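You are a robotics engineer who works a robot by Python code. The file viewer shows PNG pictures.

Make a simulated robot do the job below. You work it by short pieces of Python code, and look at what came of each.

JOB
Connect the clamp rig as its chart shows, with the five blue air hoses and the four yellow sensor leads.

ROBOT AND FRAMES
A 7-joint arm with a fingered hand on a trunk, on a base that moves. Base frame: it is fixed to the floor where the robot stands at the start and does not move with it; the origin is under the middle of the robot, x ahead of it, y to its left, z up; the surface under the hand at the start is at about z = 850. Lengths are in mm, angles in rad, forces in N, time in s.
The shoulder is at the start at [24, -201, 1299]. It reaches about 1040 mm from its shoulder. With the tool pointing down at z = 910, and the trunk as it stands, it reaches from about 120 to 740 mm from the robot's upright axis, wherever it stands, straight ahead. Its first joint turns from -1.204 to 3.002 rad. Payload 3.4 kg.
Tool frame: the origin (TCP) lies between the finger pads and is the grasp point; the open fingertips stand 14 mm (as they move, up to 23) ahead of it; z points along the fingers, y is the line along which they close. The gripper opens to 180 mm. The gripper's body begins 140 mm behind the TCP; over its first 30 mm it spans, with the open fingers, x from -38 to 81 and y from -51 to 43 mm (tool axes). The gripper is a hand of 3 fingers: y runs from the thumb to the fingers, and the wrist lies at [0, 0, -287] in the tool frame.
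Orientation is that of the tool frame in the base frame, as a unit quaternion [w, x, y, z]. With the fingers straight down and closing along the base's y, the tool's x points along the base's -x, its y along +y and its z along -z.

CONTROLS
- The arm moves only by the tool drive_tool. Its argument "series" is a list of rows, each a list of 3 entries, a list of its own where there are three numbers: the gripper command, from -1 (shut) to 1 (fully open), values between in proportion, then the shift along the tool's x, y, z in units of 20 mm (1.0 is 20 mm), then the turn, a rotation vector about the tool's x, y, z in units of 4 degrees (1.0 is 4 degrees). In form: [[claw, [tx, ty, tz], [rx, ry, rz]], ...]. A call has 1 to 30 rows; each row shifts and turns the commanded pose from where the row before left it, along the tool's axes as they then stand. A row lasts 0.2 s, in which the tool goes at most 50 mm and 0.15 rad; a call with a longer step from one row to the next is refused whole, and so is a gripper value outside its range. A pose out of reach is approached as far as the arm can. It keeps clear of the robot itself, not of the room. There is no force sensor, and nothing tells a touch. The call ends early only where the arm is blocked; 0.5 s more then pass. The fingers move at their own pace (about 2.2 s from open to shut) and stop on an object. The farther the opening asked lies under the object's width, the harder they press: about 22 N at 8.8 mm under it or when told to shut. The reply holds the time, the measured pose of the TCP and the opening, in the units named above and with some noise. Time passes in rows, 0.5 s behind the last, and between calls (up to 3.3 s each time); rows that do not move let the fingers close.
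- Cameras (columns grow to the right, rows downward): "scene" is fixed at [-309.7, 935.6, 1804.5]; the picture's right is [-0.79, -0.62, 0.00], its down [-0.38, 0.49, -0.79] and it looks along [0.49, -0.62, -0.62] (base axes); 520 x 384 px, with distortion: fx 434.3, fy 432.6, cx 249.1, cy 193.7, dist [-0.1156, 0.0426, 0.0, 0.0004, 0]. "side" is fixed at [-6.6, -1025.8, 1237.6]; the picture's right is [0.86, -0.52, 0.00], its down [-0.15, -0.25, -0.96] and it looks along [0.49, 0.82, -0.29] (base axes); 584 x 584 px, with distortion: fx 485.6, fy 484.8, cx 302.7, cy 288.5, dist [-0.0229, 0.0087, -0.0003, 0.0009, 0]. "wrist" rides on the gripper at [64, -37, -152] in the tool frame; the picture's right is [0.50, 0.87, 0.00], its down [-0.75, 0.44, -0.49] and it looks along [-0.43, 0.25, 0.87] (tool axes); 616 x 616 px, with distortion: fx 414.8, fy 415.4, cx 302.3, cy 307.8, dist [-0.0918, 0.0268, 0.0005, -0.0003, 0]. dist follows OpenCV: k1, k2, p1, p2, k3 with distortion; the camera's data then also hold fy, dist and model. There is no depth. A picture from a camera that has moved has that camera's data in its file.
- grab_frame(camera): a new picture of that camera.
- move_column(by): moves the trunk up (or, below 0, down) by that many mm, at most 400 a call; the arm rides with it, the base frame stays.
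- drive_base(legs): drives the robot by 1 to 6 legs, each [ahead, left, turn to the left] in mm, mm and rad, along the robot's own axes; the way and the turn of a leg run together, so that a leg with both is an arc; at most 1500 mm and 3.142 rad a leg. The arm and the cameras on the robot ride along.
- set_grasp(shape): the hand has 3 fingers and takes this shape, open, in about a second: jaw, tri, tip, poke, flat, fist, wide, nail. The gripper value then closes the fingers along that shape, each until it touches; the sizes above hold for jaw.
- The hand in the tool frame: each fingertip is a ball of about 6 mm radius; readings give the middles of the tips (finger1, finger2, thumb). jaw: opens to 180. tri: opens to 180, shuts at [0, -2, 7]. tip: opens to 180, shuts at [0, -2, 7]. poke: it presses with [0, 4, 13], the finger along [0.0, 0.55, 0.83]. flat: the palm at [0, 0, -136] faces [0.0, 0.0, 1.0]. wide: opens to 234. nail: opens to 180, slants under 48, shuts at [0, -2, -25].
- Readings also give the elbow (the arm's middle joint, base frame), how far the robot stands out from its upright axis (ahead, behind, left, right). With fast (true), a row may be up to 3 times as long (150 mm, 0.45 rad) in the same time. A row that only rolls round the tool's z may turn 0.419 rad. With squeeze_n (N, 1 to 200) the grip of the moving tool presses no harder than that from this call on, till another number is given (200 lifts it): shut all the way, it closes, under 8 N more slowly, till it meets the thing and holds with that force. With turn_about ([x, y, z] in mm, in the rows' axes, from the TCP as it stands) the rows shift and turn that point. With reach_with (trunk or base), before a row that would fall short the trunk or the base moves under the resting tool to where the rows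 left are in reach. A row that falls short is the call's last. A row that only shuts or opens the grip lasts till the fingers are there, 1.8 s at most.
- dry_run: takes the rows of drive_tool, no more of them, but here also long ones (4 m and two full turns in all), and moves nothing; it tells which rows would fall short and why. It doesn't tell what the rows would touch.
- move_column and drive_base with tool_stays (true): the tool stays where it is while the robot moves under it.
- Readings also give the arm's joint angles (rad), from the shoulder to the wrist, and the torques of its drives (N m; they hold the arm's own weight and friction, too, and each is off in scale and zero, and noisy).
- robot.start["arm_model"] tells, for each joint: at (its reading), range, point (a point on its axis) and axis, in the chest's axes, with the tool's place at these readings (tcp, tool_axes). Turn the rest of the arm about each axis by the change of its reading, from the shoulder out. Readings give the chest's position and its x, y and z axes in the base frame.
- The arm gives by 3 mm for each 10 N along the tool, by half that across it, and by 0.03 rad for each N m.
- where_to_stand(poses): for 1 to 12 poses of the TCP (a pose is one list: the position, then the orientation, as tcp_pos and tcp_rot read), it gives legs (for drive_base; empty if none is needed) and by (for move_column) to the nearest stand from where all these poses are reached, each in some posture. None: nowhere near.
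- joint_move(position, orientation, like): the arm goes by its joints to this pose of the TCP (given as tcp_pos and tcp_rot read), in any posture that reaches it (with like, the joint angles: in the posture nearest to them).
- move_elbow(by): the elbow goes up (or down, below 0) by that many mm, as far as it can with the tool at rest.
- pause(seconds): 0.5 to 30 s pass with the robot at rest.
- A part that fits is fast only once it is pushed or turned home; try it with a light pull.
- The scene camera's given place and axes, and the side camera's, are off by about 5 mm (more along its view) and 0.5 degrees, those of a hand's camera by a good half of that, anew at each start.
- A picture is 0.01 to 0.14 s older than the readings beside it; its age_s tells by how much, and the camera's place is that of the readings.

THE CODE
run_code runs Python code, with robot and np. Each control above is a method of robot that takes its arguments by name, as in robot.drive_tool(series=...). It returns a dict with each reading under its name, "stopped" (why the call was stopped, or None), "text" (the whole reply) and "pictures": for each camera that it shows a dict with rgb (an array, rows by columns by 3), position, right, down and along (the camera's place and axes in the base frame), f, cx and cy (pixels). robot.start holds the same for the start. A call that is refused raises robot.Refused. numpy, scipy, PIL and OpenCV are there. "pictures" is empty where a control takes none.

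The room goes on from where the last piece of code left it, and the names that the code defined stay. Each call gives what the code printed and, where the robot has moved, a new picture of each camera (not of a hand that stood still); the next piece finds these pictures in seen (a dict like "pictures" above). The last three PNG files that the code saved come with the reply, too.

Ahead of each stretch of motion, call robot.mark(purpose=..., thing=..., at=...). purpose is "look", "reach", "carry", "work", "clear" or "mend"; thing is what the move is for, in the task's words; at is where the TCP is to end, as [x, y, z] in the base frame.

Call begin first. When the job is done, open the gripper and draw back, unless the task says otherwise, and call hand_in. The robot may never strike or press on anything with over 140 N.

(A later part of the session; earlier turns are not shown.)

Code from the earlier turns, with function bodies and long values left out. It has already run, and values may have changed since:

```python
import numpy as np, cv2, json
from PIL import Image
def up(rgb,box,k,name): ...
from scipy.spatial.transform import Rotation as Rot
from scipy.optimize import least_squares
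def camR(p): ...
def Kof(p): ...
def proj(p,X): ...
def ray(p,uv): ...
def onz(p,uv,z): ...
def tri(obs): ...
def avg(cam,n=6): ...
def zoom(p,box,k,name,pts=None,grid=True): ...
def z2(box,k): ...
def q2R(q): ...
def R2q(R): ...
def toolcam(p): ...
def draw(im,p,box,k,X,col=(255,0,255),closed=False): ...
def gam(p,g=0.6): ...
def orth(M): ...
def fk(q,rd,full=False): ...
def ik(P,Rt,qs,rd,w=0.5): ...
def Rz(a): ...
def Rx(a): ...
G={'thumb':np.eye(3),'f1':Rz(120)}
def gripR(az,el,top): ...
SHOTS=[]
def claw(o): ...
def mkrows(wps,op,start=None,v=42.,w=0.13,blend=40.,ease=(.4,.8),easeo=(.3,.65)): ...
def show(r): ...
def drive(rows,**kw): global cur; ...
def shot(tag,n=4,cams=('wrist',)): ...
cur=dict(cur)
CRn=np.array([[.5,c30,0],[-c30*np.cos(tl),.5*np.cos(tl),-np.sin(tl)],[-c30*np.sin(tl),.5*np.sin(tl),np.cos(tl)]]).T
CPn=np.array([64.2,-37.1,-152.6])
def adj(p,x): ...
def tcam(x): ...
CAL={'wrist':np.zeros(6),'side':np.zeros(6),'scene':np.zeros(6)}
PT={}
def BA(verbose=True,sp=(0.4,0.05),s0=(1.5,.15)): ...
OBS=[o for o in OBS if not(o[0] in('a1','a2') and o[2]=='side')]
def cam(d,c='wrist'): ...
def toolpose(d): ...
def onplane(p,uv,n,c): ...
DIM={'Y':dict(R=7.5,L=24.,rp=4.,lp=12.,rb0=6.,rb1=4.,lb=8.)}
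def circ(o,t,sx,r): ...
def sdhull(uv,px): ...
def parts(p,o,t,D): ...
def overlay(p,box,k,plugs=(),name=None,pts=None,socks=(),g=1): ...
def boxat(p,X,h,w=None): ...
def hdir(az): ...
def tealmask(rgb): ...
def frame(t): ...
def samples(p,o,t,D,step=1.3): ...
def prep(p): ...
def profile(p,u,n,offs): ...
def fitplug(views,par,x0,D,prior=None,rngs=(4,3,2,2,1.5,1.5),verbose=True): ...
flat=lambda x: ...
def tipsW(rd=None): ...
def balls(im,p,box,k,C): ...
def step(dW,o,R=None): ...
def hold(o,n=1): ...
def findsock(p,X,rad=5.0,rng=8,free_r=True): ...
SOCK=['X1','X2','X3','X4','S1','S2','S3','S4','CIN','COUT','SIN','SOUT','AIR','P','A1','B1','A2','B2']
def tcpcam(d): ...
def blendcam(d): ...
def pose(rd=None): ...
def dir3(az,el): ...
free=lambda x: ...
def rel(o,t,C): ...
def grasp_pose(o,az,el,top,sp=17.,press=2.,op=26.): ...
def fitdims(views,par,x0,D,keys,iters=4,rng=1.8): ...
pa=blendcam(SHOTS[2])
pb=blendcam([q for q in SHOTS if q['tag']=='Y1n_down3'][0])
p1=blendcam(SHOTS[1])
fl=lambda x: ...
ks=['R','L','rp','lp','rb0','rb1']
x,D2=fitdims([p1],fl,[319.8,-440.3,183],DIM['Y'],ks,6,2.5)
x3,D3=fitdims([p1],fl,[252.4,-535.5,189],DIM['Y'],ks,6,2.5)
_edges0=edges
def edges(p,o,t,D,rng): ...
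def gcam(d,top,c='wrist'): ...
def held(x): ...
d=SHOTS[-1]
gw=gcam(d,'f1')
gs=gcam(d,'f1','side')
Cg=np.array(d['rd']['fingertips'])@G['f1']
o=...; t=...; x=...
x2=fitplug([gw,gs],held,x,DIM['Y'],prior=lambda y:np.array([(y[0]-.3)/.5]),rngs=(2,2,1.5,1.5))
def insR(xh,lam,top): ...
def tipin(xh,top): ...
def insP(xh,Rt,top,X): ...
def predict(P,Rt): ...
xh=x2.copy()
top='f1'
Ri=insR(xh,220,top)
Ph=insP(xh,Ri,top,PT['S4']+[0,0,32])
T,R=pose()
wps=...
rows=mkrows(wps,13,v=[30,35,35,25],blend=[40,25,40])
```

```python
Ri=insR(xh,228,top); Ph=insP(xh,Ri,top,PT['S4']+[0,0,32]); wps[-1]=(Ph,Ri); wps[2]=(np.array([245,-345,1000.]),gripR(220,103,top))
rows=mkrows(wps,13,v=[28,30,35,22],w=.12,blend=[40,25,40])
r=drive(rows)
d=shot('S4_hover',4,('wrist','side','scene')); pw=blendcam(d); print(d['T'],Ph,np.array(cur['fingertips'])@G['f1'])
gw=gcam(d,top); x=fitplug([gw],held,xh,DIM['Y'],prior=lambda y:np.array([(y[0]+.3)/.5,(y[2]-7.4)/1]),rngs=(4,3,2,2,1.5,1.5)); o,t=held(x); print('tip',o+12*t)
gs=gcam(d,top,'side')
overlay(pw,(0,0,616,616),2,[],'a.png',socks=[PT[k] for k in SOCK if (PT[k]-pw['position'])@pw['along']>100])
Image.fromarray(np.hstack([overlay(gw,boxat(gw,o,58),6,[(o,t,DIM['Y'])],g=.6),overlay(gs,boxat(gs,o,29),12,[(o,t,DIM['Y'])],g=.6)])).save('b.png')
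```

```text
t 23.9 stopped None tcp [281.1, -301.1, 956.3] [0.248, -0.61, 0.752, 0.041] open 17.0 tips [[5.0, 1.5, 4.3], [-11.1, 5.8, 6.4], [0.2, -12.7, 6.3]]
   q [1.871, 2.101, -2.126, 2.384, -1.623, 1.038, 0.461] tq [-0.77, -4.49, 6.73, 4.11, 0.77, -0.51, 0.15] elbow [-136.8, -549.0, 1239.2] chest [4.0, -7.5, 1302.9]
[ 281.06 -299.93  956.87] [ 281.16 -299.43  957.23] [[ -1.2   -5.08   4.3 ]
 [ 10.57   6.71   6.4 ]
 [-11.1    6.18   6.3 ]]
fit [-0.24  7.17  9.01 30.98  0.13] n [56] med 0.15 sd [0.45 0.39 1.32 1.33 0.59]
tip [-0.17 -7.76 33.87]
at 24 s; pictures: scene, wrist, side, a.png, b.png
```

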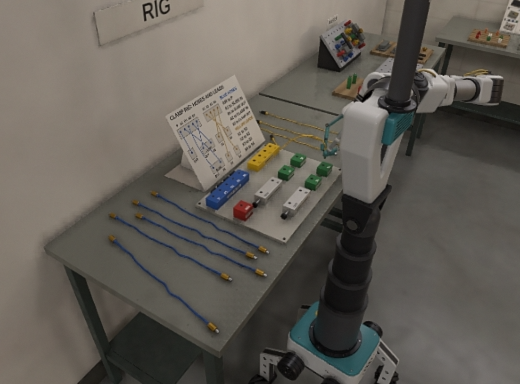

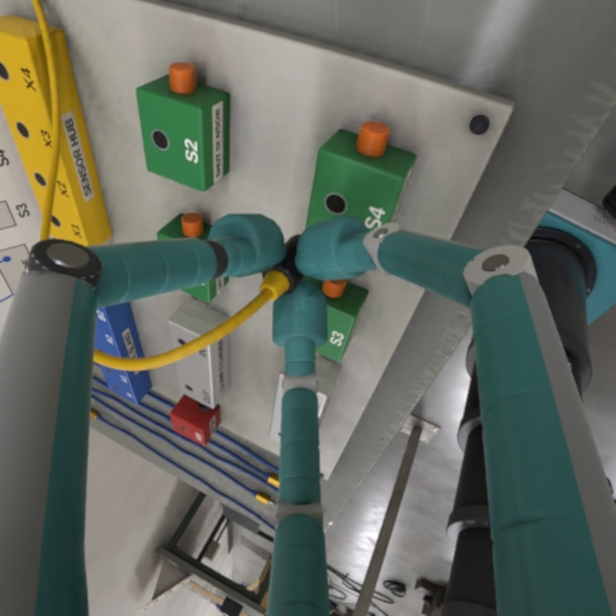

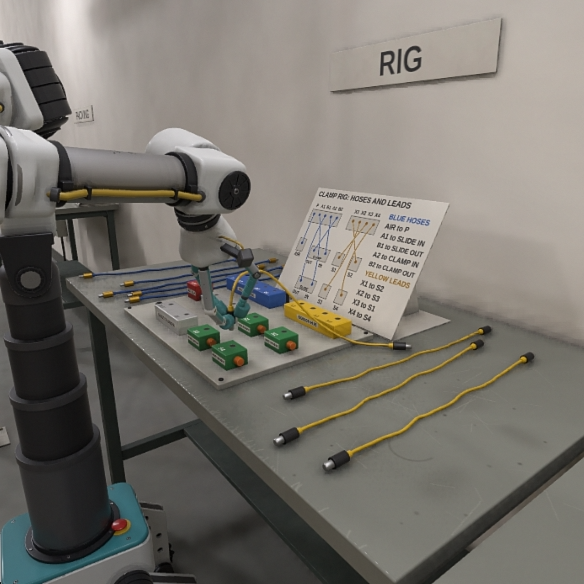

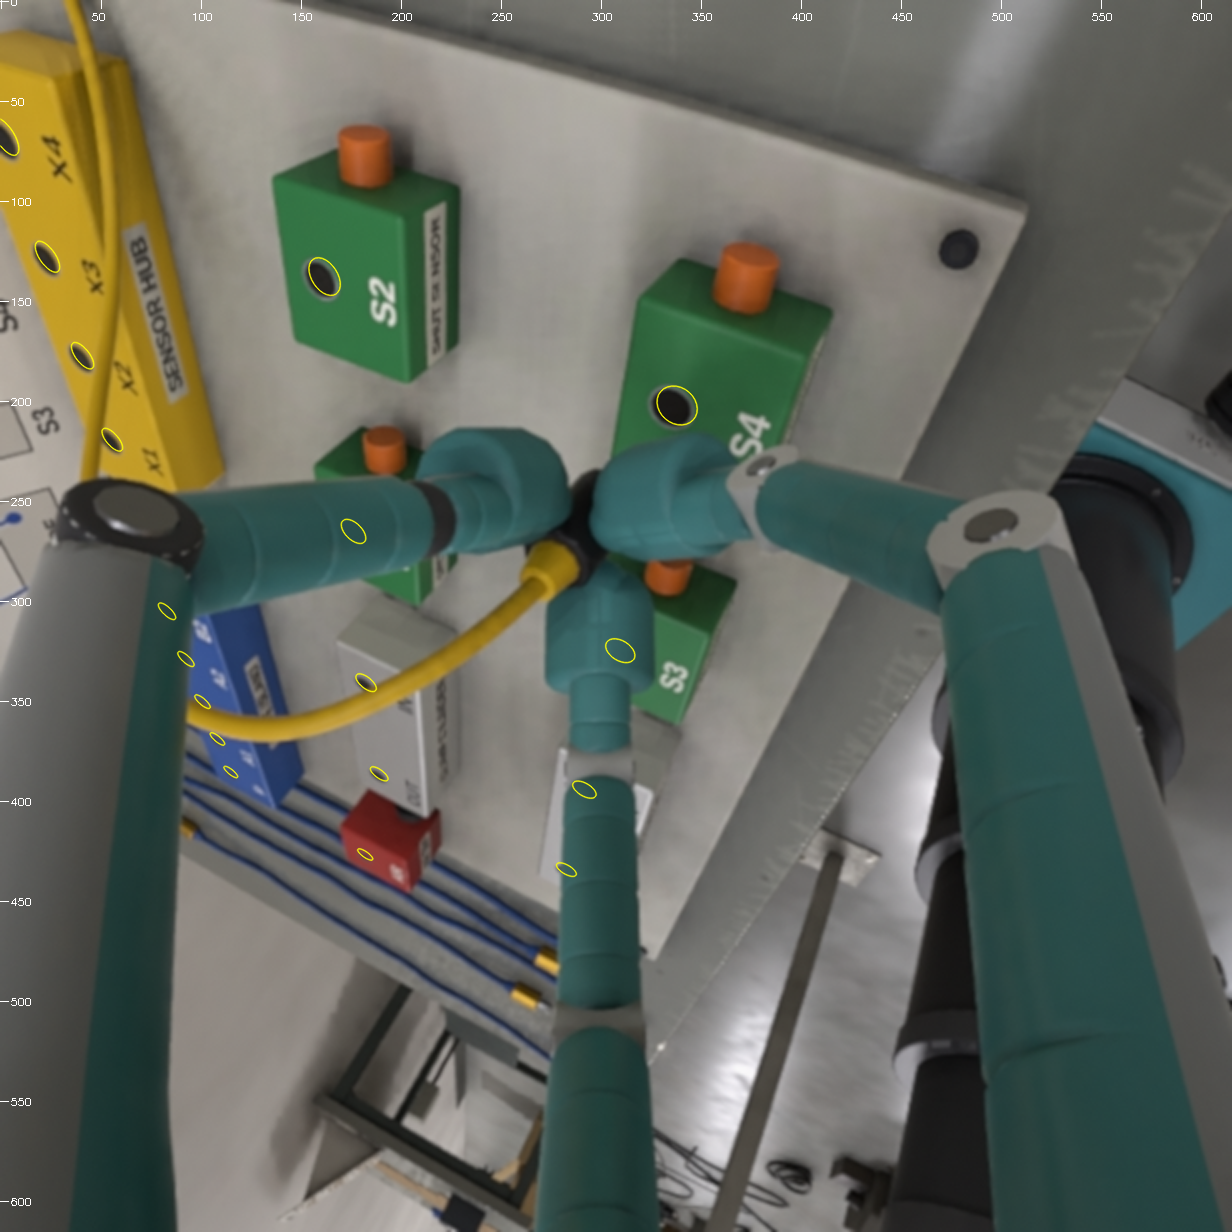

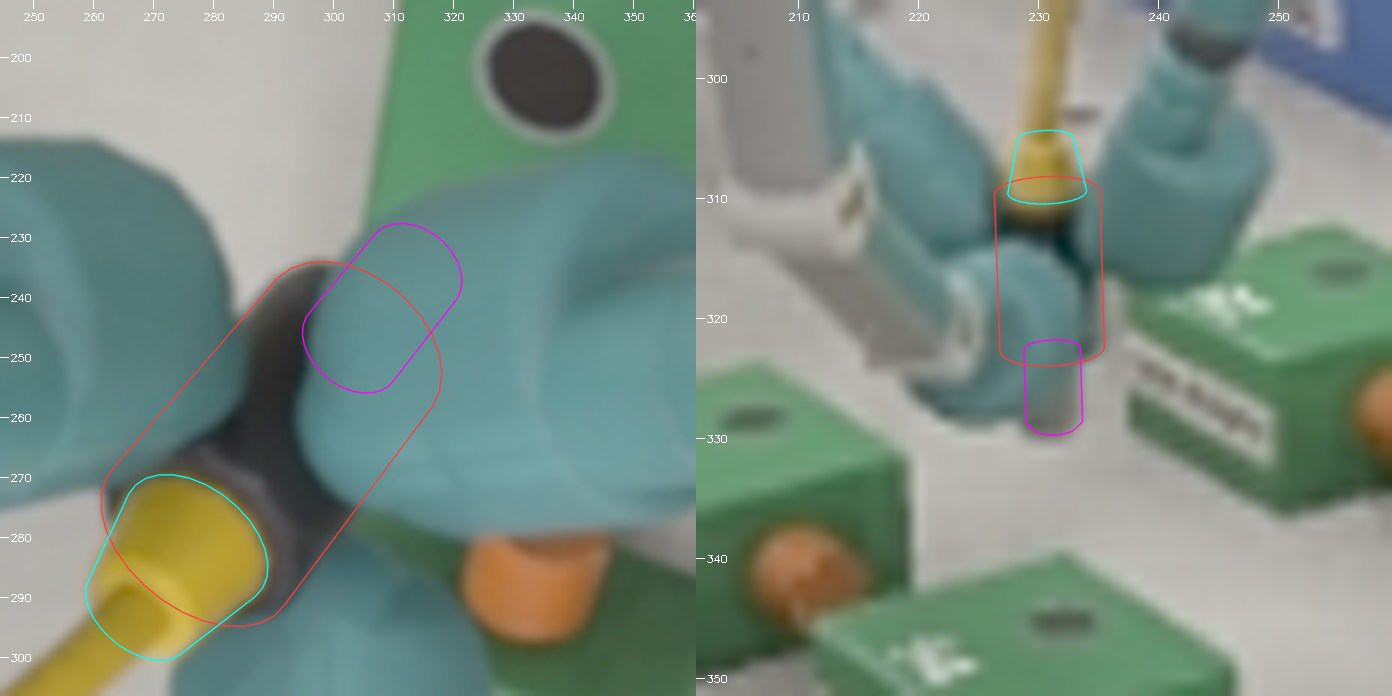

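```python
def rebase(d):
    "replace the wrist camera's stated pose by the blend with the TCP reading (once)"
    if 'raw' not in d:
        d['raw']=dict(d['wrist']); T,R=pose(d['rd']); Tc,Rc_=toolpose(d); d['T']=(T+Tc)/2; d['R']=orth(R*.4+Rc_*.6)
        q=dict(d['wrist']); q['position']=d['T']+d['R']@CPn; q['right'],q['down'],q['along']=(d['R']@CRn).T; d['wrist']=q
    return d
for dd in SHOTS: rebase(dd)
def blendcam(d): return cam(rebase(d))
def autoobs(i,keys=None,add=True,quiet=False,rng=6):
    p=blendcam(SHOTS[i]); out={}
    for k in keys or SOCK:
        if k in USED: continue
        f=findsock(p,PT[k],4.7,rng)
        if f and f[1]>7 and f[2]>.68 and 4.0<f[3]<5.2 and f[4]<.2:
            out[k]=f[0]
            if not quiet: print(i,k,f[0],f[0]-proj(p,PT[k])[0],np.round(f[1:],2))
    if add:
        OBS[:]=[o for o in OBS if not(o[1]==i and o[2]=='wrist' and o[0] in out)]
        for k,uv in out.items(): OBS.append((k,i,'wrist',uv,.2))
    return out
USED=set()
ih=len(SHOTS)-1
for i in range(len(SHOTS)): autoobs(i)
OBS[:]=[o for o in OBS if o[0] not in('a1','a2','a3','a4','Y1c')]
OBS+= [('scFR',ih,'wrist',np.array([479.2,124.2]),.6),('cFR',ih,'wrist',np.array([514.,103.]),1.)]
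BA(sp=(.7,.1),s0=(.9,.12))
zoom(gam(d['side'],.8),(275,180,455,345),6,'a.png')
zoom(gam(d['side'],.8),(340,310,500,380),8,'b.png')
```

```text
0 X1 [503.54 500.73] [-0.34 -0.35] [54.94  1.    4.65  0.07]
0 X2 [477.99 493.45] [-0.32 -0.22] [57.92  1.    4.59  0.04]
0 X3 [451.26 485.9 ] [-0.43 -0.19] [54.59  1.    4.7   0.09]
0 X4 [423.32 477.9 ] [-0.36 -0.12] [56.14  1.    4.58  0.05]
0 S2 [495.48 406.37] [-0.66 -0.29] [36.26  1.    4.45  0.03]
0 S4 [566.05 323.52] [-0.86 -0.42] [43.62  1.    4.59  0.06]
1 S4 [375.28 434.12] [-0.23 -0.44] [25.45  1.    4.94  0.08]
1 SIN [474.21 571.64] [ 0.09 -0.39] [47.89  1.    4.29  0.09]
1 SOUT [499.7  608.39] [ 0.19 -0.13] [29.18  1.    4.53  0.09]
3 S4 [419.76 557.37] [-0.43 -0.25] [15.02  0.81  4.95  0.12]
4 S3 [402.54 607.88] [-0.88 -0.22] [37.31  0.88  4.9   0.08]
4 S4 [331.36 531.3 ] [-1.11 -0.25] [36.25  0.77  5.09  0.05]
10 X1 [ 55.22 220.92] [-0.44  1.53] [48.96  0.98  4.51  0.11]
10 X2 [ 39.82 178.99] [-0.98  1.59] [49.96  1.    4.98  0.05]
10 X3 [ 22.32 129.57] [-0.94  1.62] [53.22  1.    5.    0.05]
10 S2 [159.8  139.37] [-1.98  1.46] [48.19  1.    4.84  0.08]
10 S4 [335.23 203.38] [-2.75  0.99] [49.75  1.    4.99  0.07]
10 COUT [188.51 387.53] [-0.59  1.1 ] [38.75  1.    4.36  0.09]
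cost 15.873314272249694 108
wrist [1.03 3.58 5.71 0.03 0.01 0.07] +- [0.39 0.48 0.52 0.13 0.11 0.13]
side [-2.56  2.47  0.78 -0.11  0.03  0.14] +- [2.15 2.12 2.62 0.13 0.14 0.12]
scene [ 4.49  0.97 -3.93  0.08  0.38 -0.11] +- [4.73 4.1  6.26 0.15 0.17 0.18]
ball [ 0.32 -0.14  0.49 -0.46 -0.57 -0.04  0.37 -0.28 -0.16 -0.16 -0.23  0.03 -0.15 -0.22]
0 scene rms 0.09 [] 
0 side rms 0.14 [] 
0 wrist rms 0.30 [] [ 0.17  0.5   0.22 -0.    0.05  0.  ]
1 wrist rms 0.43 [] [-0.08  0.24 -0.29 -0.02 -0.01 -0.01]
3 wrist rms 0.00 [] [-0.01  0.12 -0.07 -0.01  0.    0.  ]
4 wrist rms 0.01 [] [ 0.26  0.07 -0.18 -0.02  0.03 -0.02]
10 wrist rms 0.33 [] [ 0.91 -0.37 -0.08  0.05  0.    0.04]
A2 [493.84 -13.36 897.35]; AIR [372.28  90.13 903.32]; B2 [498.29 -52.44 897.36]; CIN [377.07 -91.33 896.82]; COUT [368.29 -11.43 896.82]; P [481.34 106.19 897.35]; S1 [ 386.6  -180.76  892.73]; S2 [ 397.34 -280.5   892.74]; S3 [ 277.26 -193.16  892.74]; S4 [ 288.23 -292.7   892.73]; SIN [ 267.81 -103.69  896.81]; SOUT [259.09 -23.86 896.82]; X1 [ 509.25 -157.19  892.9 ]; X2 [ 513.81 -197.17  892.92]; X3 [ 518.15 -236.91  892.91]; X4 [ 522.63 -276.42  892.91]; Y2c [ 332.35 -439.34  858.73]; Y3c [ 264.8  -533.8   858.75]; cFR [ 234.08 -360.05  862.31]; scBR [ 568.8  -310.34  863.9 ]; scFR [ 243.04 -346.9   863.9 ];
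at 24 s; pictures: a.png, b.png
```

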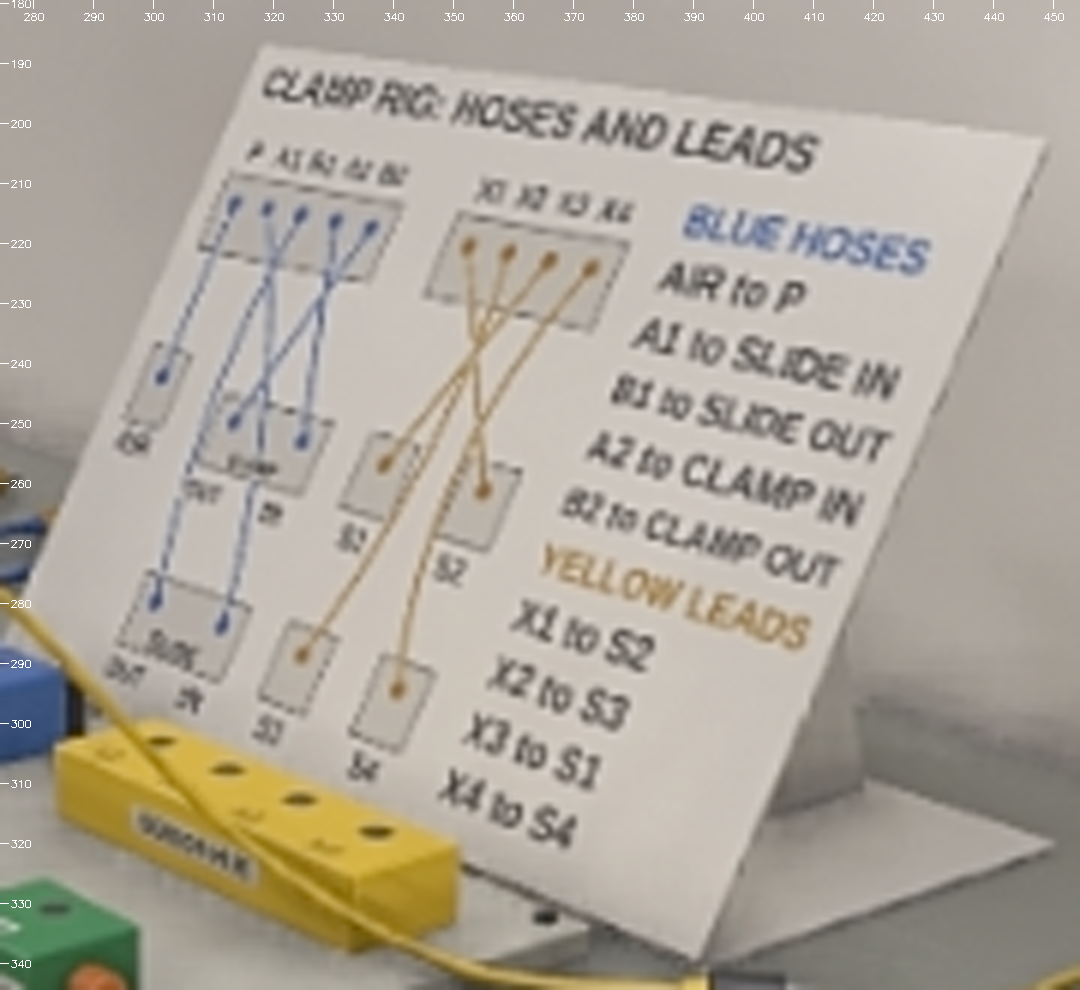

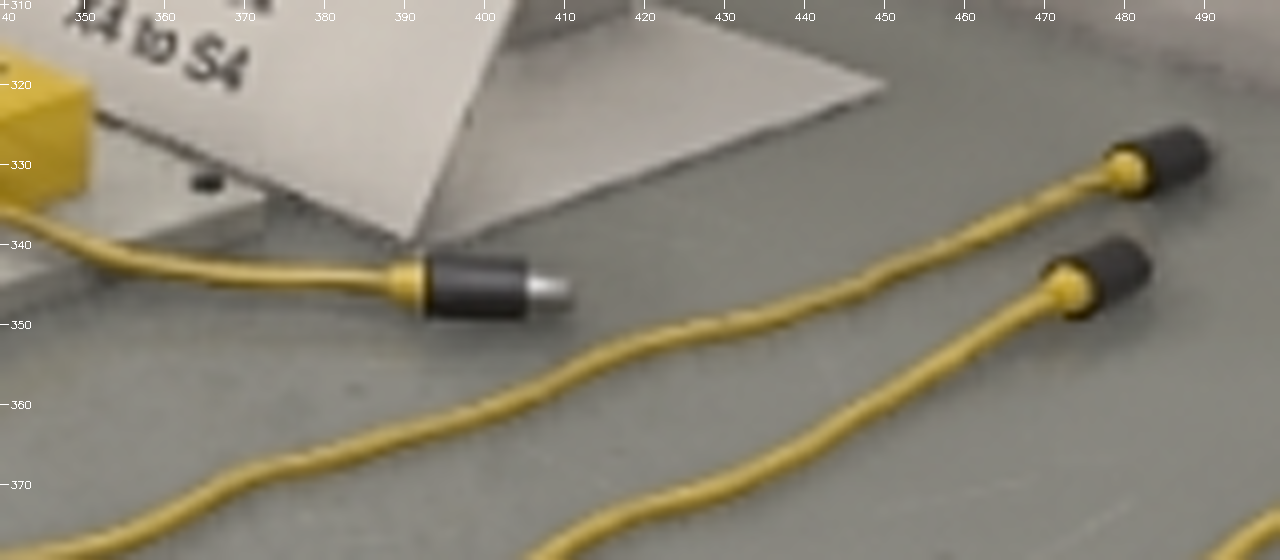

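```python
def locate(d,extra=(),keys=None,sp=(.7,.1),rng=6,quiet=False):
    "tool pose of a shot, corrected by the sockets seen in its wrist picture"
    i=[j for j,q in enumerate(SHOTS) if q is d][0]; ob=autoobs(i,keys,add=True,quiet=True,rng=rng); p=blendcam(d)
    X=np.array([PT[k] for k in ob]+[e[0] for e in extra]).reshape(-1,3); U=np.array(list(ob.values())+[e[1] for e in extra]).reshape(-1,2)
    f=lambda e:np.r_[(proj(adj(p,e),X)-U).ravel()/.25,e/np.r_[[sp[0]]*3,[sp[1]]*3]] if len(X) else e
    r=least_squares(f,np.zeros(6),loss='soft_l1',f_scale=2); pc=adj(p,r.x); tcm=tcam(CAL['wrist'])
    Rt=camR(pc)@camR(tcm).T; T=pc['position']-Rt@tcm['position']; d['Tl'],d['Rl'],d['pc']=T,Rt,pc
    if not quiet: print('locate',list(ob),'shift',T-d['T'],'turn',r.x[3:],'res',np.round((proj(pc,X)-U),1).tolist() if len(X) else '')
    return T,Rt,pc
def gcam(d,top,c='wrist'):
    if c=='wrist':
        q=tcam(CAL['wrist']); M=G[top].T; q['rgb']=d['wrist']['rgb']; pos=M@q['position']
    else:
        q=cam(d,c); M=(d.get('Rl',d['R'])@G[top]).T; pos=M@(q['position']-d.get('Tl',d['T']))
    q=dict(q); Rc=M@camR(q); q['position']=pos; q['right'],q['down'],q['along']=Rc.T; q.pop('_f',None); q.pop('_t',None); return q
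T,Rt,pc=locate(d)
gw=gcam(d,top); gs=gcam(d,top,'side')
for vs in ([gw],[gw,gs]):
    x=fitplug(vs,held,x,DIM['Y'],prior=lambda y:np.array([(y[0]+.3)/.5,(y[2]-7.6)/1]),rngs=(2,1.5,1.5)); o,t=held(x); print('tip g',o+12*t,'tip - S4',T+Rt@G[top]@(o+12*t)-PT['S4'],'axis',Rt@G[top]@t)
Image.fromarray(np.hstack([overlay(gw,boxat(gw,o,58),6,[(o,t,DIM['Y'])],g=.6),overlay(gs,boxat(gs,o,25),14,[(o,t,DIM['Y'])],g=.6,pts=proj(cam(d,'side'),PT['S4']))[:696]])).save('b.png')
```

```text
locate ['X1', 'X2', 'X3', 'S2', 'S4', 'COUT'] shift [-0.57 -0.63 -0.64] turn [0.05 0.01 0.04] res [[-0.1, -0.1], [0.0, -0.0], [-0.0, 0.0], [0.0, 0.0], [0.1, -0.0], [-0.0, -0.0]]
fit [-0.29  7.08  8.82 31.03  0.07] n [56] med 0.13 sd [0.42 0.38 1.26 1.32 0.59]
tip g [-0.26 -7.87 33.67] tip - S4 [-1.3  -0.93 30.24] axis [-0.03 -0.02 -1.  ]
fit [-0.29  7.08  8.82 31.01  0.07] n [56, 7] med 0.13 sd [0.4  0.36 1.17 1.32 0.58]
tip g [-0.25 -7.86 33.68] tip - S4 [-1.29 -0.92 30.24] axis [-0.03 -0.02 -1.  ]
at 24 s; pictures: b.png
```

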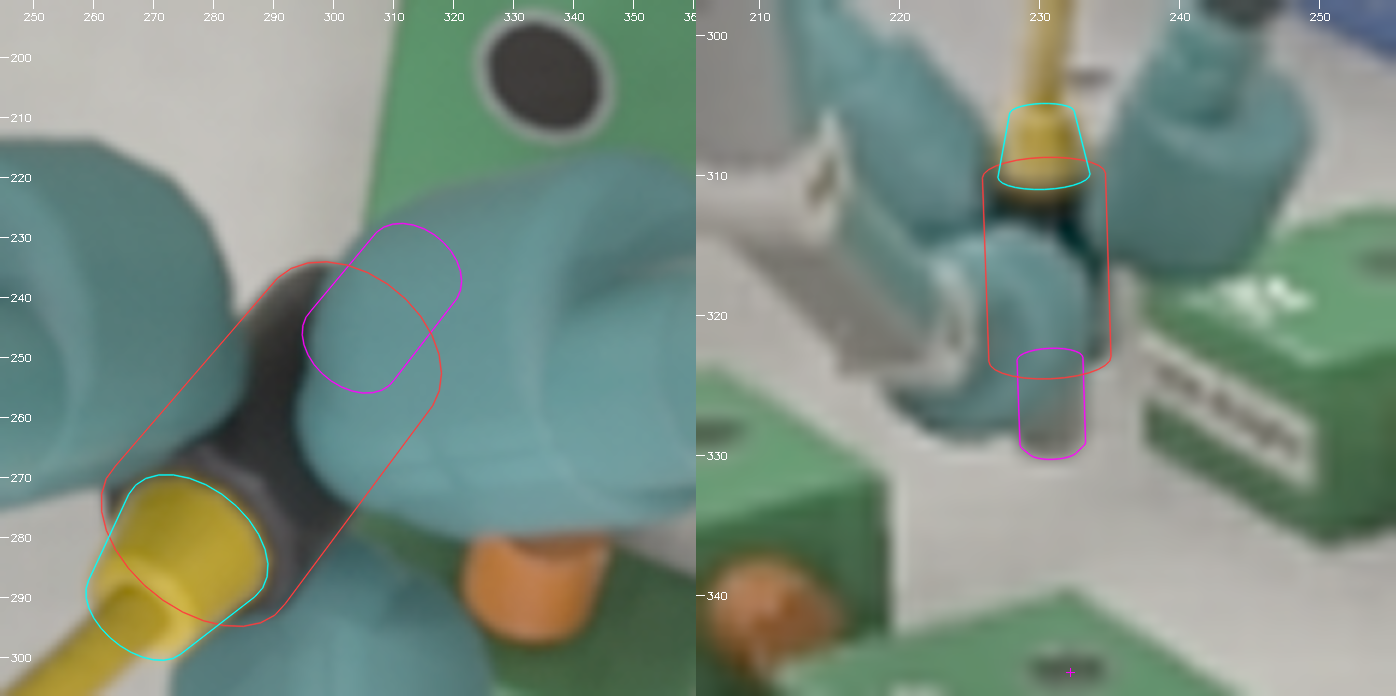

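```python
xh=x.copy()
def upright(Rt,xh,top,share=1.):
    v=Rt@G[top]@held(xh)[1]; ax=np.cross(v,[0,0,-1.]); return Rot.from_rotvec(ax*share).as_matrix()@Rt
R2=upright(Rt,xh,top,.7); P2=insP(xh,R2,top,PT['S4']+[0,0,2.5])
r=drive(mkrows([(P2,R2)],13,start=(T,Rt),v=12,ease=(.6,),easeo=(.3,.7)))
def check(tag,sock,xh,top,cams=('wrist','side'),pri=None,name='a.png',side=True):
    d=shot(tag,4,cams); rebase(d); T,Rt,pc=locate(d); gw=gcam(d,top); gs=gcam(d,top,'side')
    pri=xh if pri is None else pri
    x=fitplug([gw],held,xh,DIM[KIND],prior=lambda y:np.array([(y[0]-pri[0])/.5,(y[2]-pri[2])/.8]),rngs=(3,2,1.5,1.5)); o,t=held(x)
    print('tip g',o+12*t,'tip -',sock,T+Rt@G[top]@(o+12*t)-PT[sock],'axis',np.degrees(Rt@G[top]@t)[:2])
    a=overlay(gw,(242,190,358,306),6,[(o,t,DIM[KIND])],g=.6); draw(a,pc,np.array((242,190)),6,circ(PT[sock],np.array([0,0,1.]),0,4.8),(255,255,0),True)
    b=overlay(gs,boxat(gs,o,25),14,[(o,t,DIM[KIND])],g=.6,pts=proj(cam(d,'side'),PT[sock]))[:696]
    Image.fromarray(np.hstack([a,b])).save(name)
    return d,T,Rt,x
KIND='Y'
d,T,Rt,x=check('S4_near','S4',xh,top)
```

```text
t 25.3 stopped None tcp [283.0, -301.1, 929.8] [0.257, -0.609, 0.749, 0.039] open 17.1 tips [[4.9, 3.4, 3.2], [-11.1, 5.8, 6.4], [0.2, -12.7, 6.3]]
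   q [1.873, 2.105, -2.222, 2.349, -1.667, 0.949, 0.414] tq [-1.8, -4.24, 6.91, 4.64, 0.78, -0.54, 0.06] elbow [-137.0, -543.0, 1234.9] chest [4.0, -7.5, 1302.7]
locate ['X2', 'S2', 'COUT', 'SOUT'] shift [ 0.05 -0.04 -0.41] turn [ 0.01 -0.01  0.03] res [[-0.0, 0.0], [0.0, -0.0], [0.0, 0.0], [-0.1, -0.0]]
fit [-0.08  7.18  8.95 30.13  0.92] n [58] med 0.2 sd [0.3  0.32 0.8  1.58 0.65]
tip g [ 0.39 -7.38 34.03] tip - S4 [ 0.95 -0.38  2.66] axis [-0.44  0.36]
at 25 s; pictures: scene, wrist, side, a.png
```

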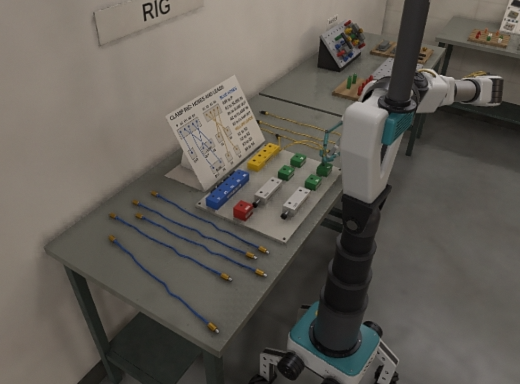

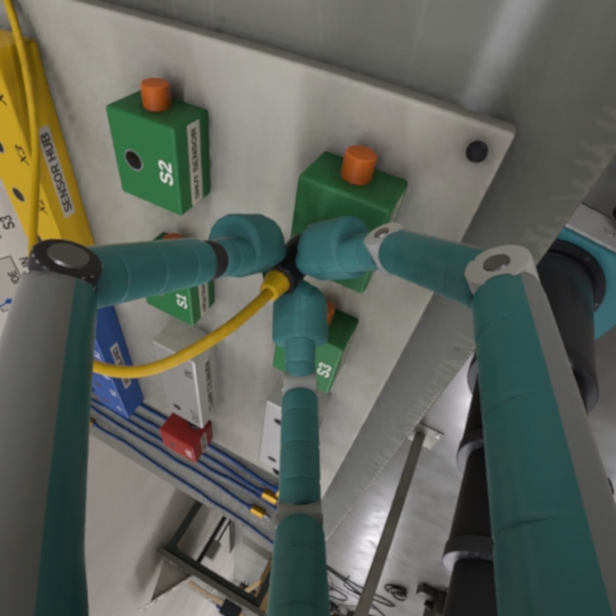

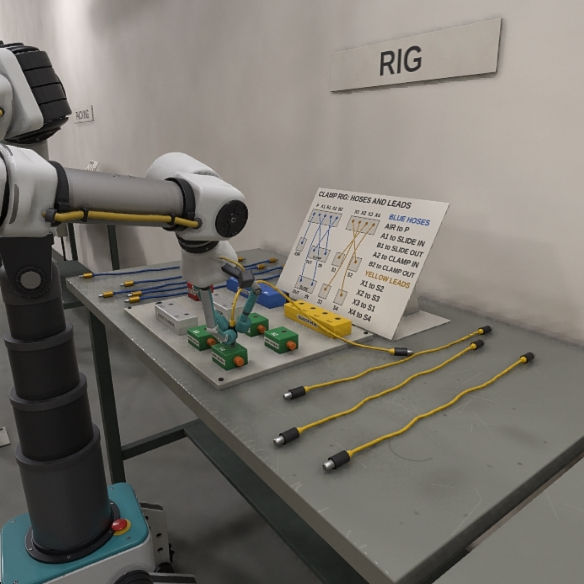

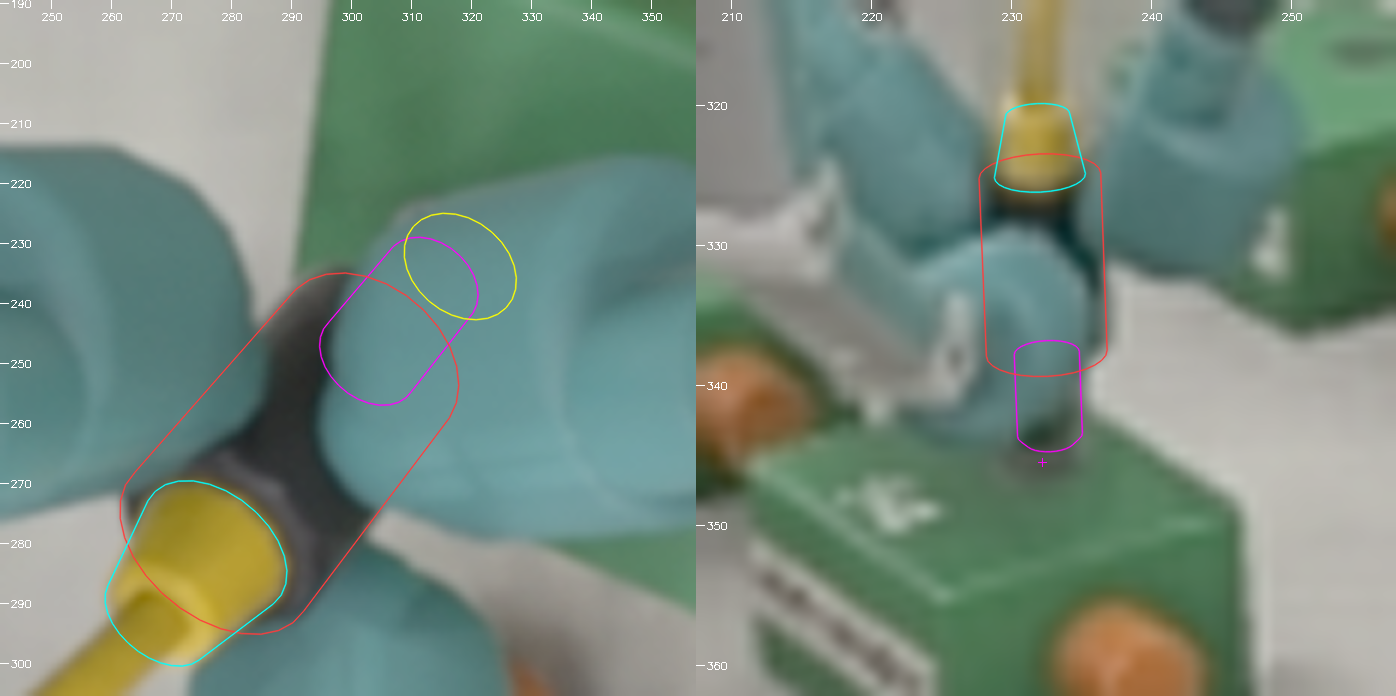

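```python
xm=(x+xh)/2; e=T+Rt@tipin(xm,top)-PT['S4']; print(e)
robot.mark(purpose="work",thing="push the yellow lead's plug into S4",at=(T-e-[0,0,12]).tolist())
r=drive([step([-e[0],-e[1],-1],13,Rt),step([0,0,-3],13,Rt),step([0,0,-3],13,Rt),step([0,0,-2.5],13,Rt)])
xh=xm
d,T,Rt,x=check('S4_half','S4',xh,top)
```

```text
[ 0.99 -0.81  2.69]
t 26.8 stopped None tcp [280.3, -299.3, 920.5] [0.258, -0.61, 0.749, 0.036] open 16.8 tips [[5.5, 1.9, 4.2], [-11.1, 5.8, 6.4], [0.2, -12.7, 6.3]]
   q [1.868, 2.103, -2.236, 2.349, -1.677, 0.932, 0.414] tq [-2.17, -4.2, 5.6, 3.79, 0.33, -0.03, 0.17] elbow [-137.6, -542.1, 1231.0] chest [3.6, -8.5, 1299.2]
locate ['X2', 'S2', 'COUT', 'SIN', 'SOUT'] shift [ 0.78 -0.22  0.29] turn [-0.06 -0.05  0.06] res [[0.1, 0.1], [-0.0, -0.2], [0.1, 0.1], [-0.1, 0.0], [-0.2, -0.0]]
fit [ 0.06  7.64  8.8  31.18  0.64] n [55] med 0.22 sd [0.31 0.38 0.79 2.1  0.81]
tip g [ 0.38 -7.37 33.61] tip - S4 [-0.13  0.97 -4.74] axis [-0.76 -0.59]
at 27 s; pictures: scene, wrist, side, a.png
```

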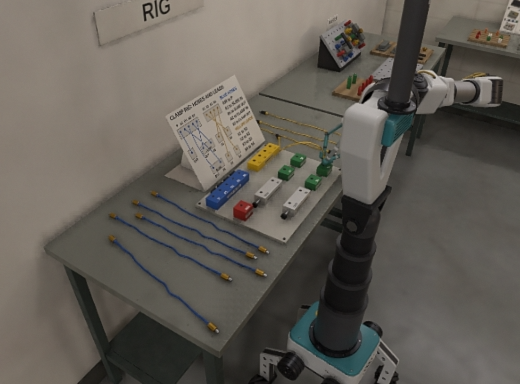

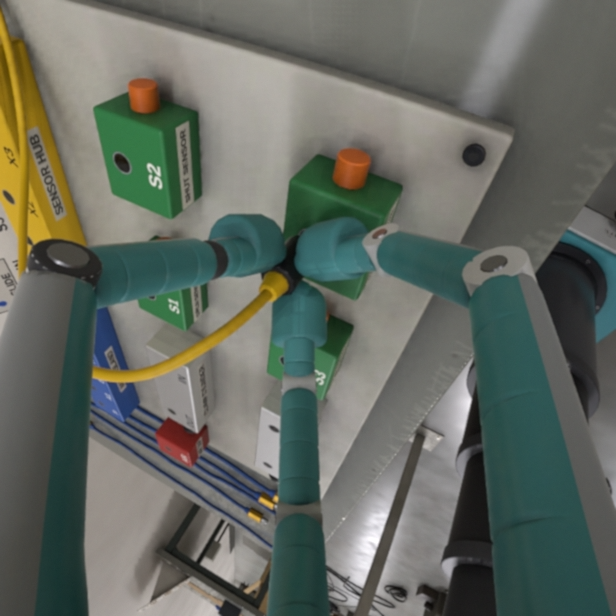

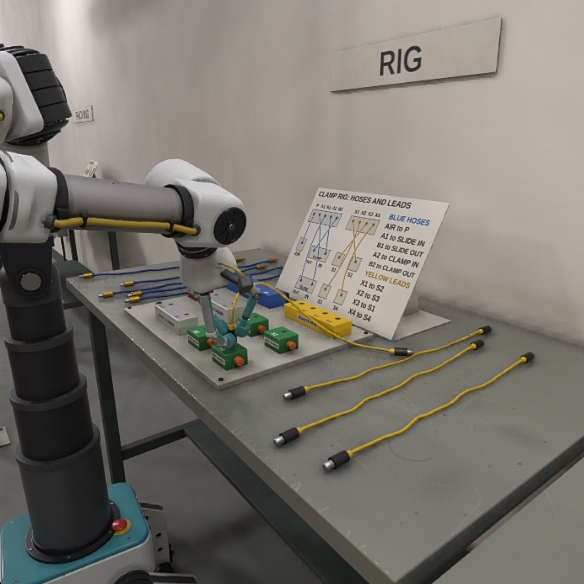

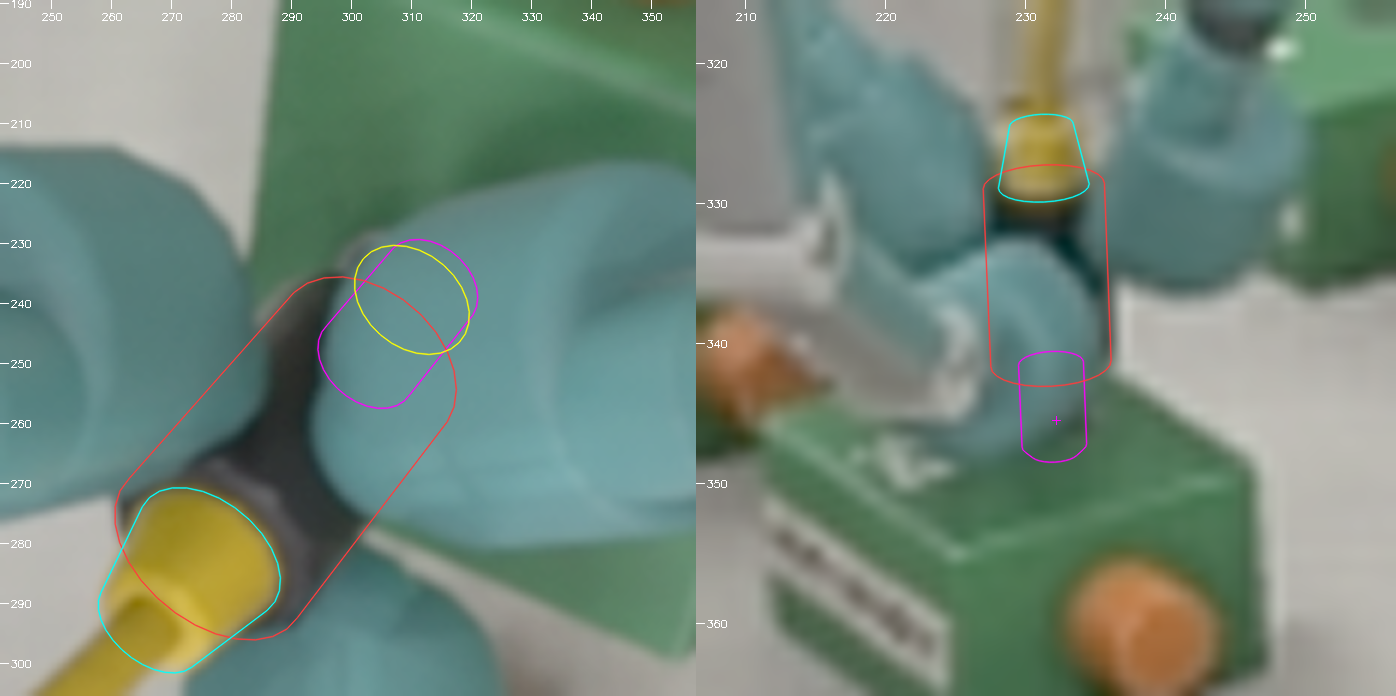

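```python
def jac(rd):
    q=np.array(rd['joint angles']); P,_=fk(q,rd); return np.stack([(fk(q+1e-4*np.eye(7)[i],rd)[0]-P)/1e-4/1000 for i in range(7)],1)
def force(rd,ref):
    "rough outside force on the hand from the change of the drive torques"
    w=1/np.array([.6,.6,.5,.35,.12,.12,.1]); dt=np.array(rd['joint torques'])-ref['joint torques']
    return -np.linalg.lstsq(jac(rd).T*w[:,None],dt*w,rcond=None)[0]
ref=SHOTS[-2]['rd']; print('F',force(cur,ref))
r=drive([step([0,-.4,-3],13,Rt),step([0,0,-3.5],13,Rt),step([0,0,-3.5],13,Rt)]); print('F',force(cur,ref))
d,T,Rt,x=check('S4_home','S4',xh,top)
```

```text
F [ 0.13 -0.06  3.82]
t 28.0 stopped None tcp [280.8, -299.9, 913.7] [0.259, -0.61, 0.748, 0.036] open 17.5 tips [[4.3, 1.5, 3.8], [-11.9, 4.7, 5.9], [-0.2, -14.1, 5.6]]
   q [1.84, 2.089, -2.248, 2.334, -1.681, 0.888, 0.401] tq [-4.24, -3.74, 4.11, 2.62, -0.39, 0.69, 0.07] elbow [-136.0, -549.2, 1237.3] chest [3.3, -7.8, 1299.7]
F [0.46 0.08 9.39]
locate ['X1', 'S2', 'COUT', 'SIN', 'SOUT'] shift [ 0.83 -0.1  -0.57] turn [-0.04 -0.03  0.08] res [[0.1, 0.2], [0.0, -0.2], [0.0, 0.1], [-0.2, -0.0], [-0.1, -0.0]]
fit [-0.41  7.66  8.76 24.87  3.86] n [44] med 0.3 sd [0.32 0.43 0.83 2.35 0.82]
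tip g [ 1.54 -4.5  35.01] tip - S4 [  0.83   3.47 -12.14] axis [1.2  6.33]
at 28 s; pictures: scene, wrist, side, a.png
```

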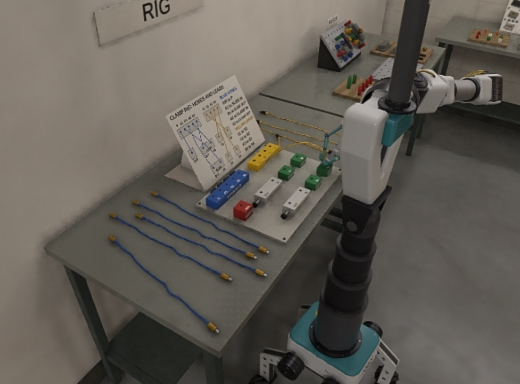

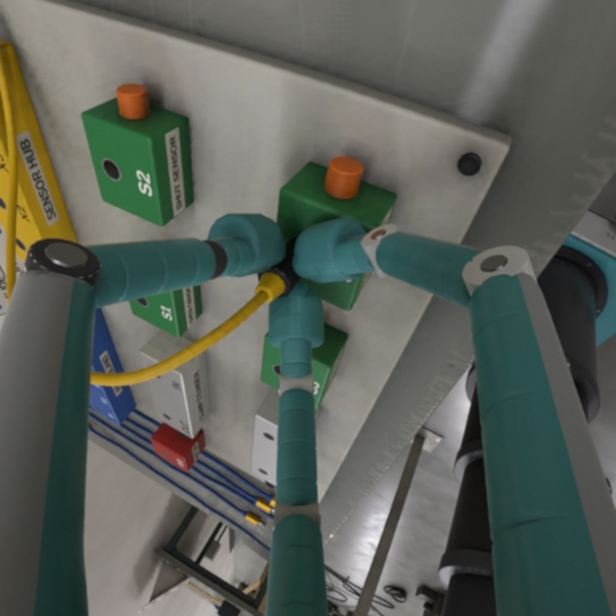

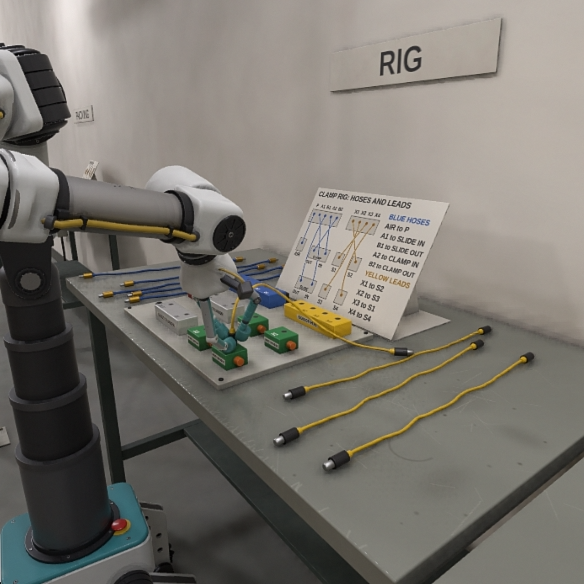

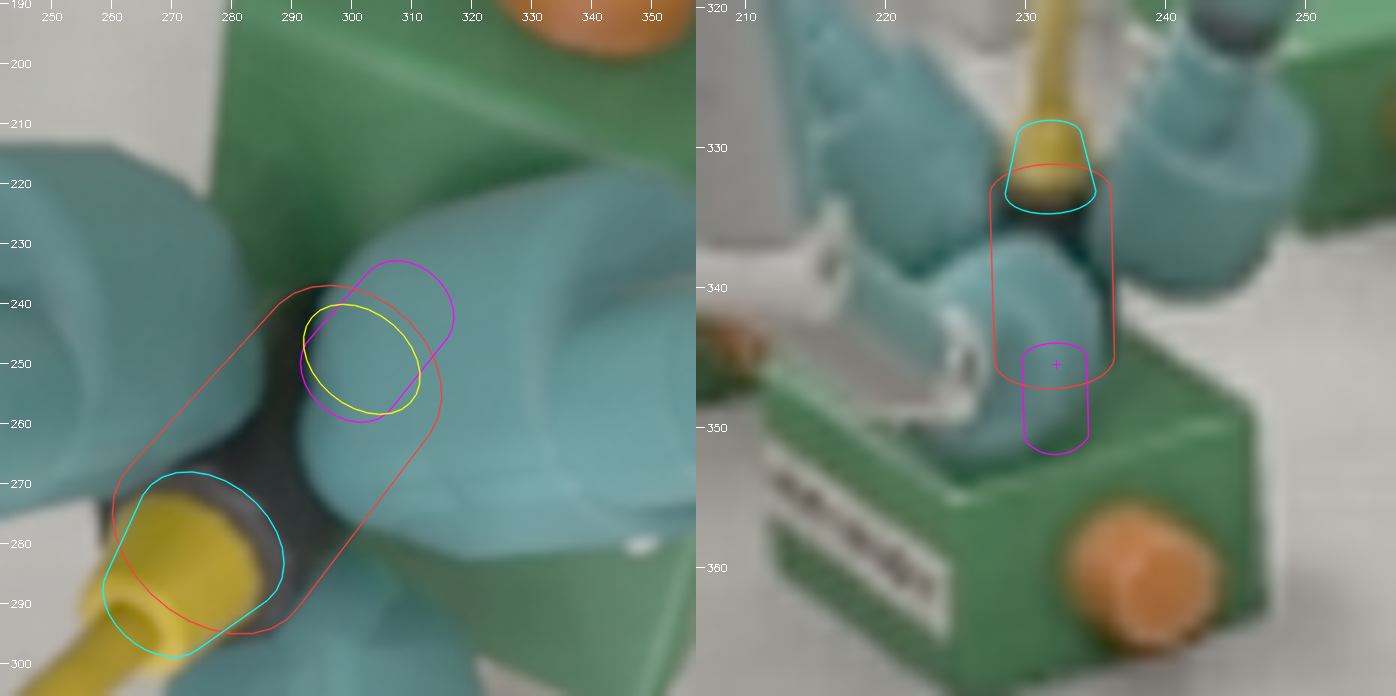

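```python
def chroma(f,kind):
    "boot colour against everything else"
    return (f[...,0]+f[...,1])/2-f[...,2] if kind=='Y' else f[...,2]-np.maximum(f[...,0],f[...,1]*.9)
def edges(p,o,t,D,rng):
    q,u,n,k=samples(p,o,t,D); H,W=p['_t'].shape
    ok=(u[:,0]>2)&(u[:,0]<W-3)&(u[:,1]>2)&(u[:,1]<H-3); q,u,n,k=q[ok],u[ok],n[ok],k[ok]
    ok=(k==2)|~p['_t'][np.round(u[:,1]).astype(int),np.round(u[:,0]).astype(int)]; q,u,n,k=q[ok],u[ok],n[ok],k[ok]
    offs=np.arange(-rng-.5,rng+.51,.25); pr=profile(p,u,n,offs); dv=pr[:,4:]-pr[:,:-4]; g=np.linalg.norm(dv,axis=2); oo=offs[2:-2]
    kind=D.get('kind','Y'); cr=chroma(pr,kind); m=k==2; g[m]=np.clip(cr[m][:,:-4]-cr[m][:,4:],0,None)*1.2
    m=k==1
    if kind=='Y': g[m]=np.clip(dv[m].sum(2)/1.73,0,None)
    else:
        cb=pr[m][...,0]-pr[m][...,2]; g[m]=np.clip(cb[:,:-4]-cb[:,4:],0,None)
    j=np.argmax(g*np.exp(-.5*(oo/(rng*1.1))**2),1); gm=g[np.arange(len(j)),j]
    wgt=np.clip(g-.6*gm[:,None],0,None)*(np.abs(oo[None]-oo[j][:,None])<1.3); e=(wgt*oo).sum(1)/(wgt.sum(1)+1e-9)
    w=np.clip(gm/np.where(k==1,12,18),0,1)*(j>0)*(j<len(oo)-1)*np.where(k==0,.3,1.)
    return q,u+n*e[:,None],n,w,k
print('sizes'); fitdims([pa],fl,[242,-426.6,187],DIM['Y'],['R','L','rb0','rb1']); fitdims([pb],fl,[243.6,-427.1,194.8],DIM['Y'],['R','L','rb0','rb1'])
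def seat(d,sock,g0=1.,name='a.png',tilt=True):
    pc=d['pc']; par=lambda x:(PT[sock]+[x[3],x[4],x[0]],np.array([np.radians(x[1]),np.radians(x[2]),-1])/np.sqrt(1+np.radians(x[1])**2+np.radians(x[2])**2))
    x=fitplug([pc],par,[g0,0,0,0,0],DIM[KIND],prior=lambda y:np.r_[y[1:3]/.4,y[3:5]/.1],rngs=(5,4,3,2,1.5)); o,t=par(x); ps=cam(d,'side')
    if name: Image.fromarray(np.hstack([overlay(pc,boxat(pc,o,58),6,[(o,t,DIM[KIND])],g=.6),overlay(ps,boxat(ps,o,25),14,[(o,t,DIM[KIND])],g=.6)[:696]])).save(name)
    return x
seat(SHOTS[-2],'S4',7,'b.png'); seat(d,'S4')
for dd in SHOTS[-5:]:
    x=fitplug([gcam(dd,top)],held,xh,DIM['Y'],prior=lambda y:np.array([(y[0]+.3)/.5,(y[2]-8)/.8]),rngs=(5,3,2,1.5,1.5)); print(dd['tag'],held(x)[0]+12*held(x)[1])
```

```text
sizes
[ 242.51 -427.01  187.74] {'R': 7.47, 'L': 22.87, 'rp': 4.0, 'lp': 12.0, 'rb0': 5.76, 'rb1': 3.91, 'lb': 8.0} 0.1453651957241776
[ 243.71 -427.25  195.92] {'R': 7.41, 'L': 22.35, 'rp': 4.0, 'lp': 12.0, 'rb0': 5.44, 'rb1': 4.26, 'lb': 8.0} 0.1473767889303421
fit [ 8.37 -0.1  -0.02 -0.14  0.02] n [63] med 0.26 sd [0.23 0.46 0.39 0.22 0.12]
fit [ 1.49 -1.12 -0.   -0.02  0.01] n [63] med 0.24 sd [0.23 0.36 0.39 0.11 0.11]
fit [-2.2   5.01  2.57 25.34  1.54] n [72] med 0.22 sd [0.77 0.57 2.25 1.19 0.64]
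Y1n_lift3 [-1.42 -7.4  28.77]
fit [ 0.8   7.78 11.85 31.16 -0.67] n [66] med 0.19 sd [0.79 0.62 2.3  1.58 0.76]
S4_hover [ 0.46 -7.23 36.66]
fit [ 1.74  8.61 13.91 28.87  0.4 ] n [64] med 0.12 sd [0.75 0.66 2.11 1.86 0.74]
S4_near [ 1.95 -5.4  39.3 ]
fit [-0.13  7.33  8.22 31.56  0.56] n [63] med 0.19 sd [0.34 0.41 0.93 2.21 0.86]
S4_half [ 0.15 -7.85 32.93]
fit [-0.21  8.85  8.27 30.77  1.67] n [61] med 0.21 sd [0.34 0.43 0.94 2.36 0.81]
S4_home [ 0.64 -5.98 33.18]
at 28 s; pictures: b.png, a.png
```

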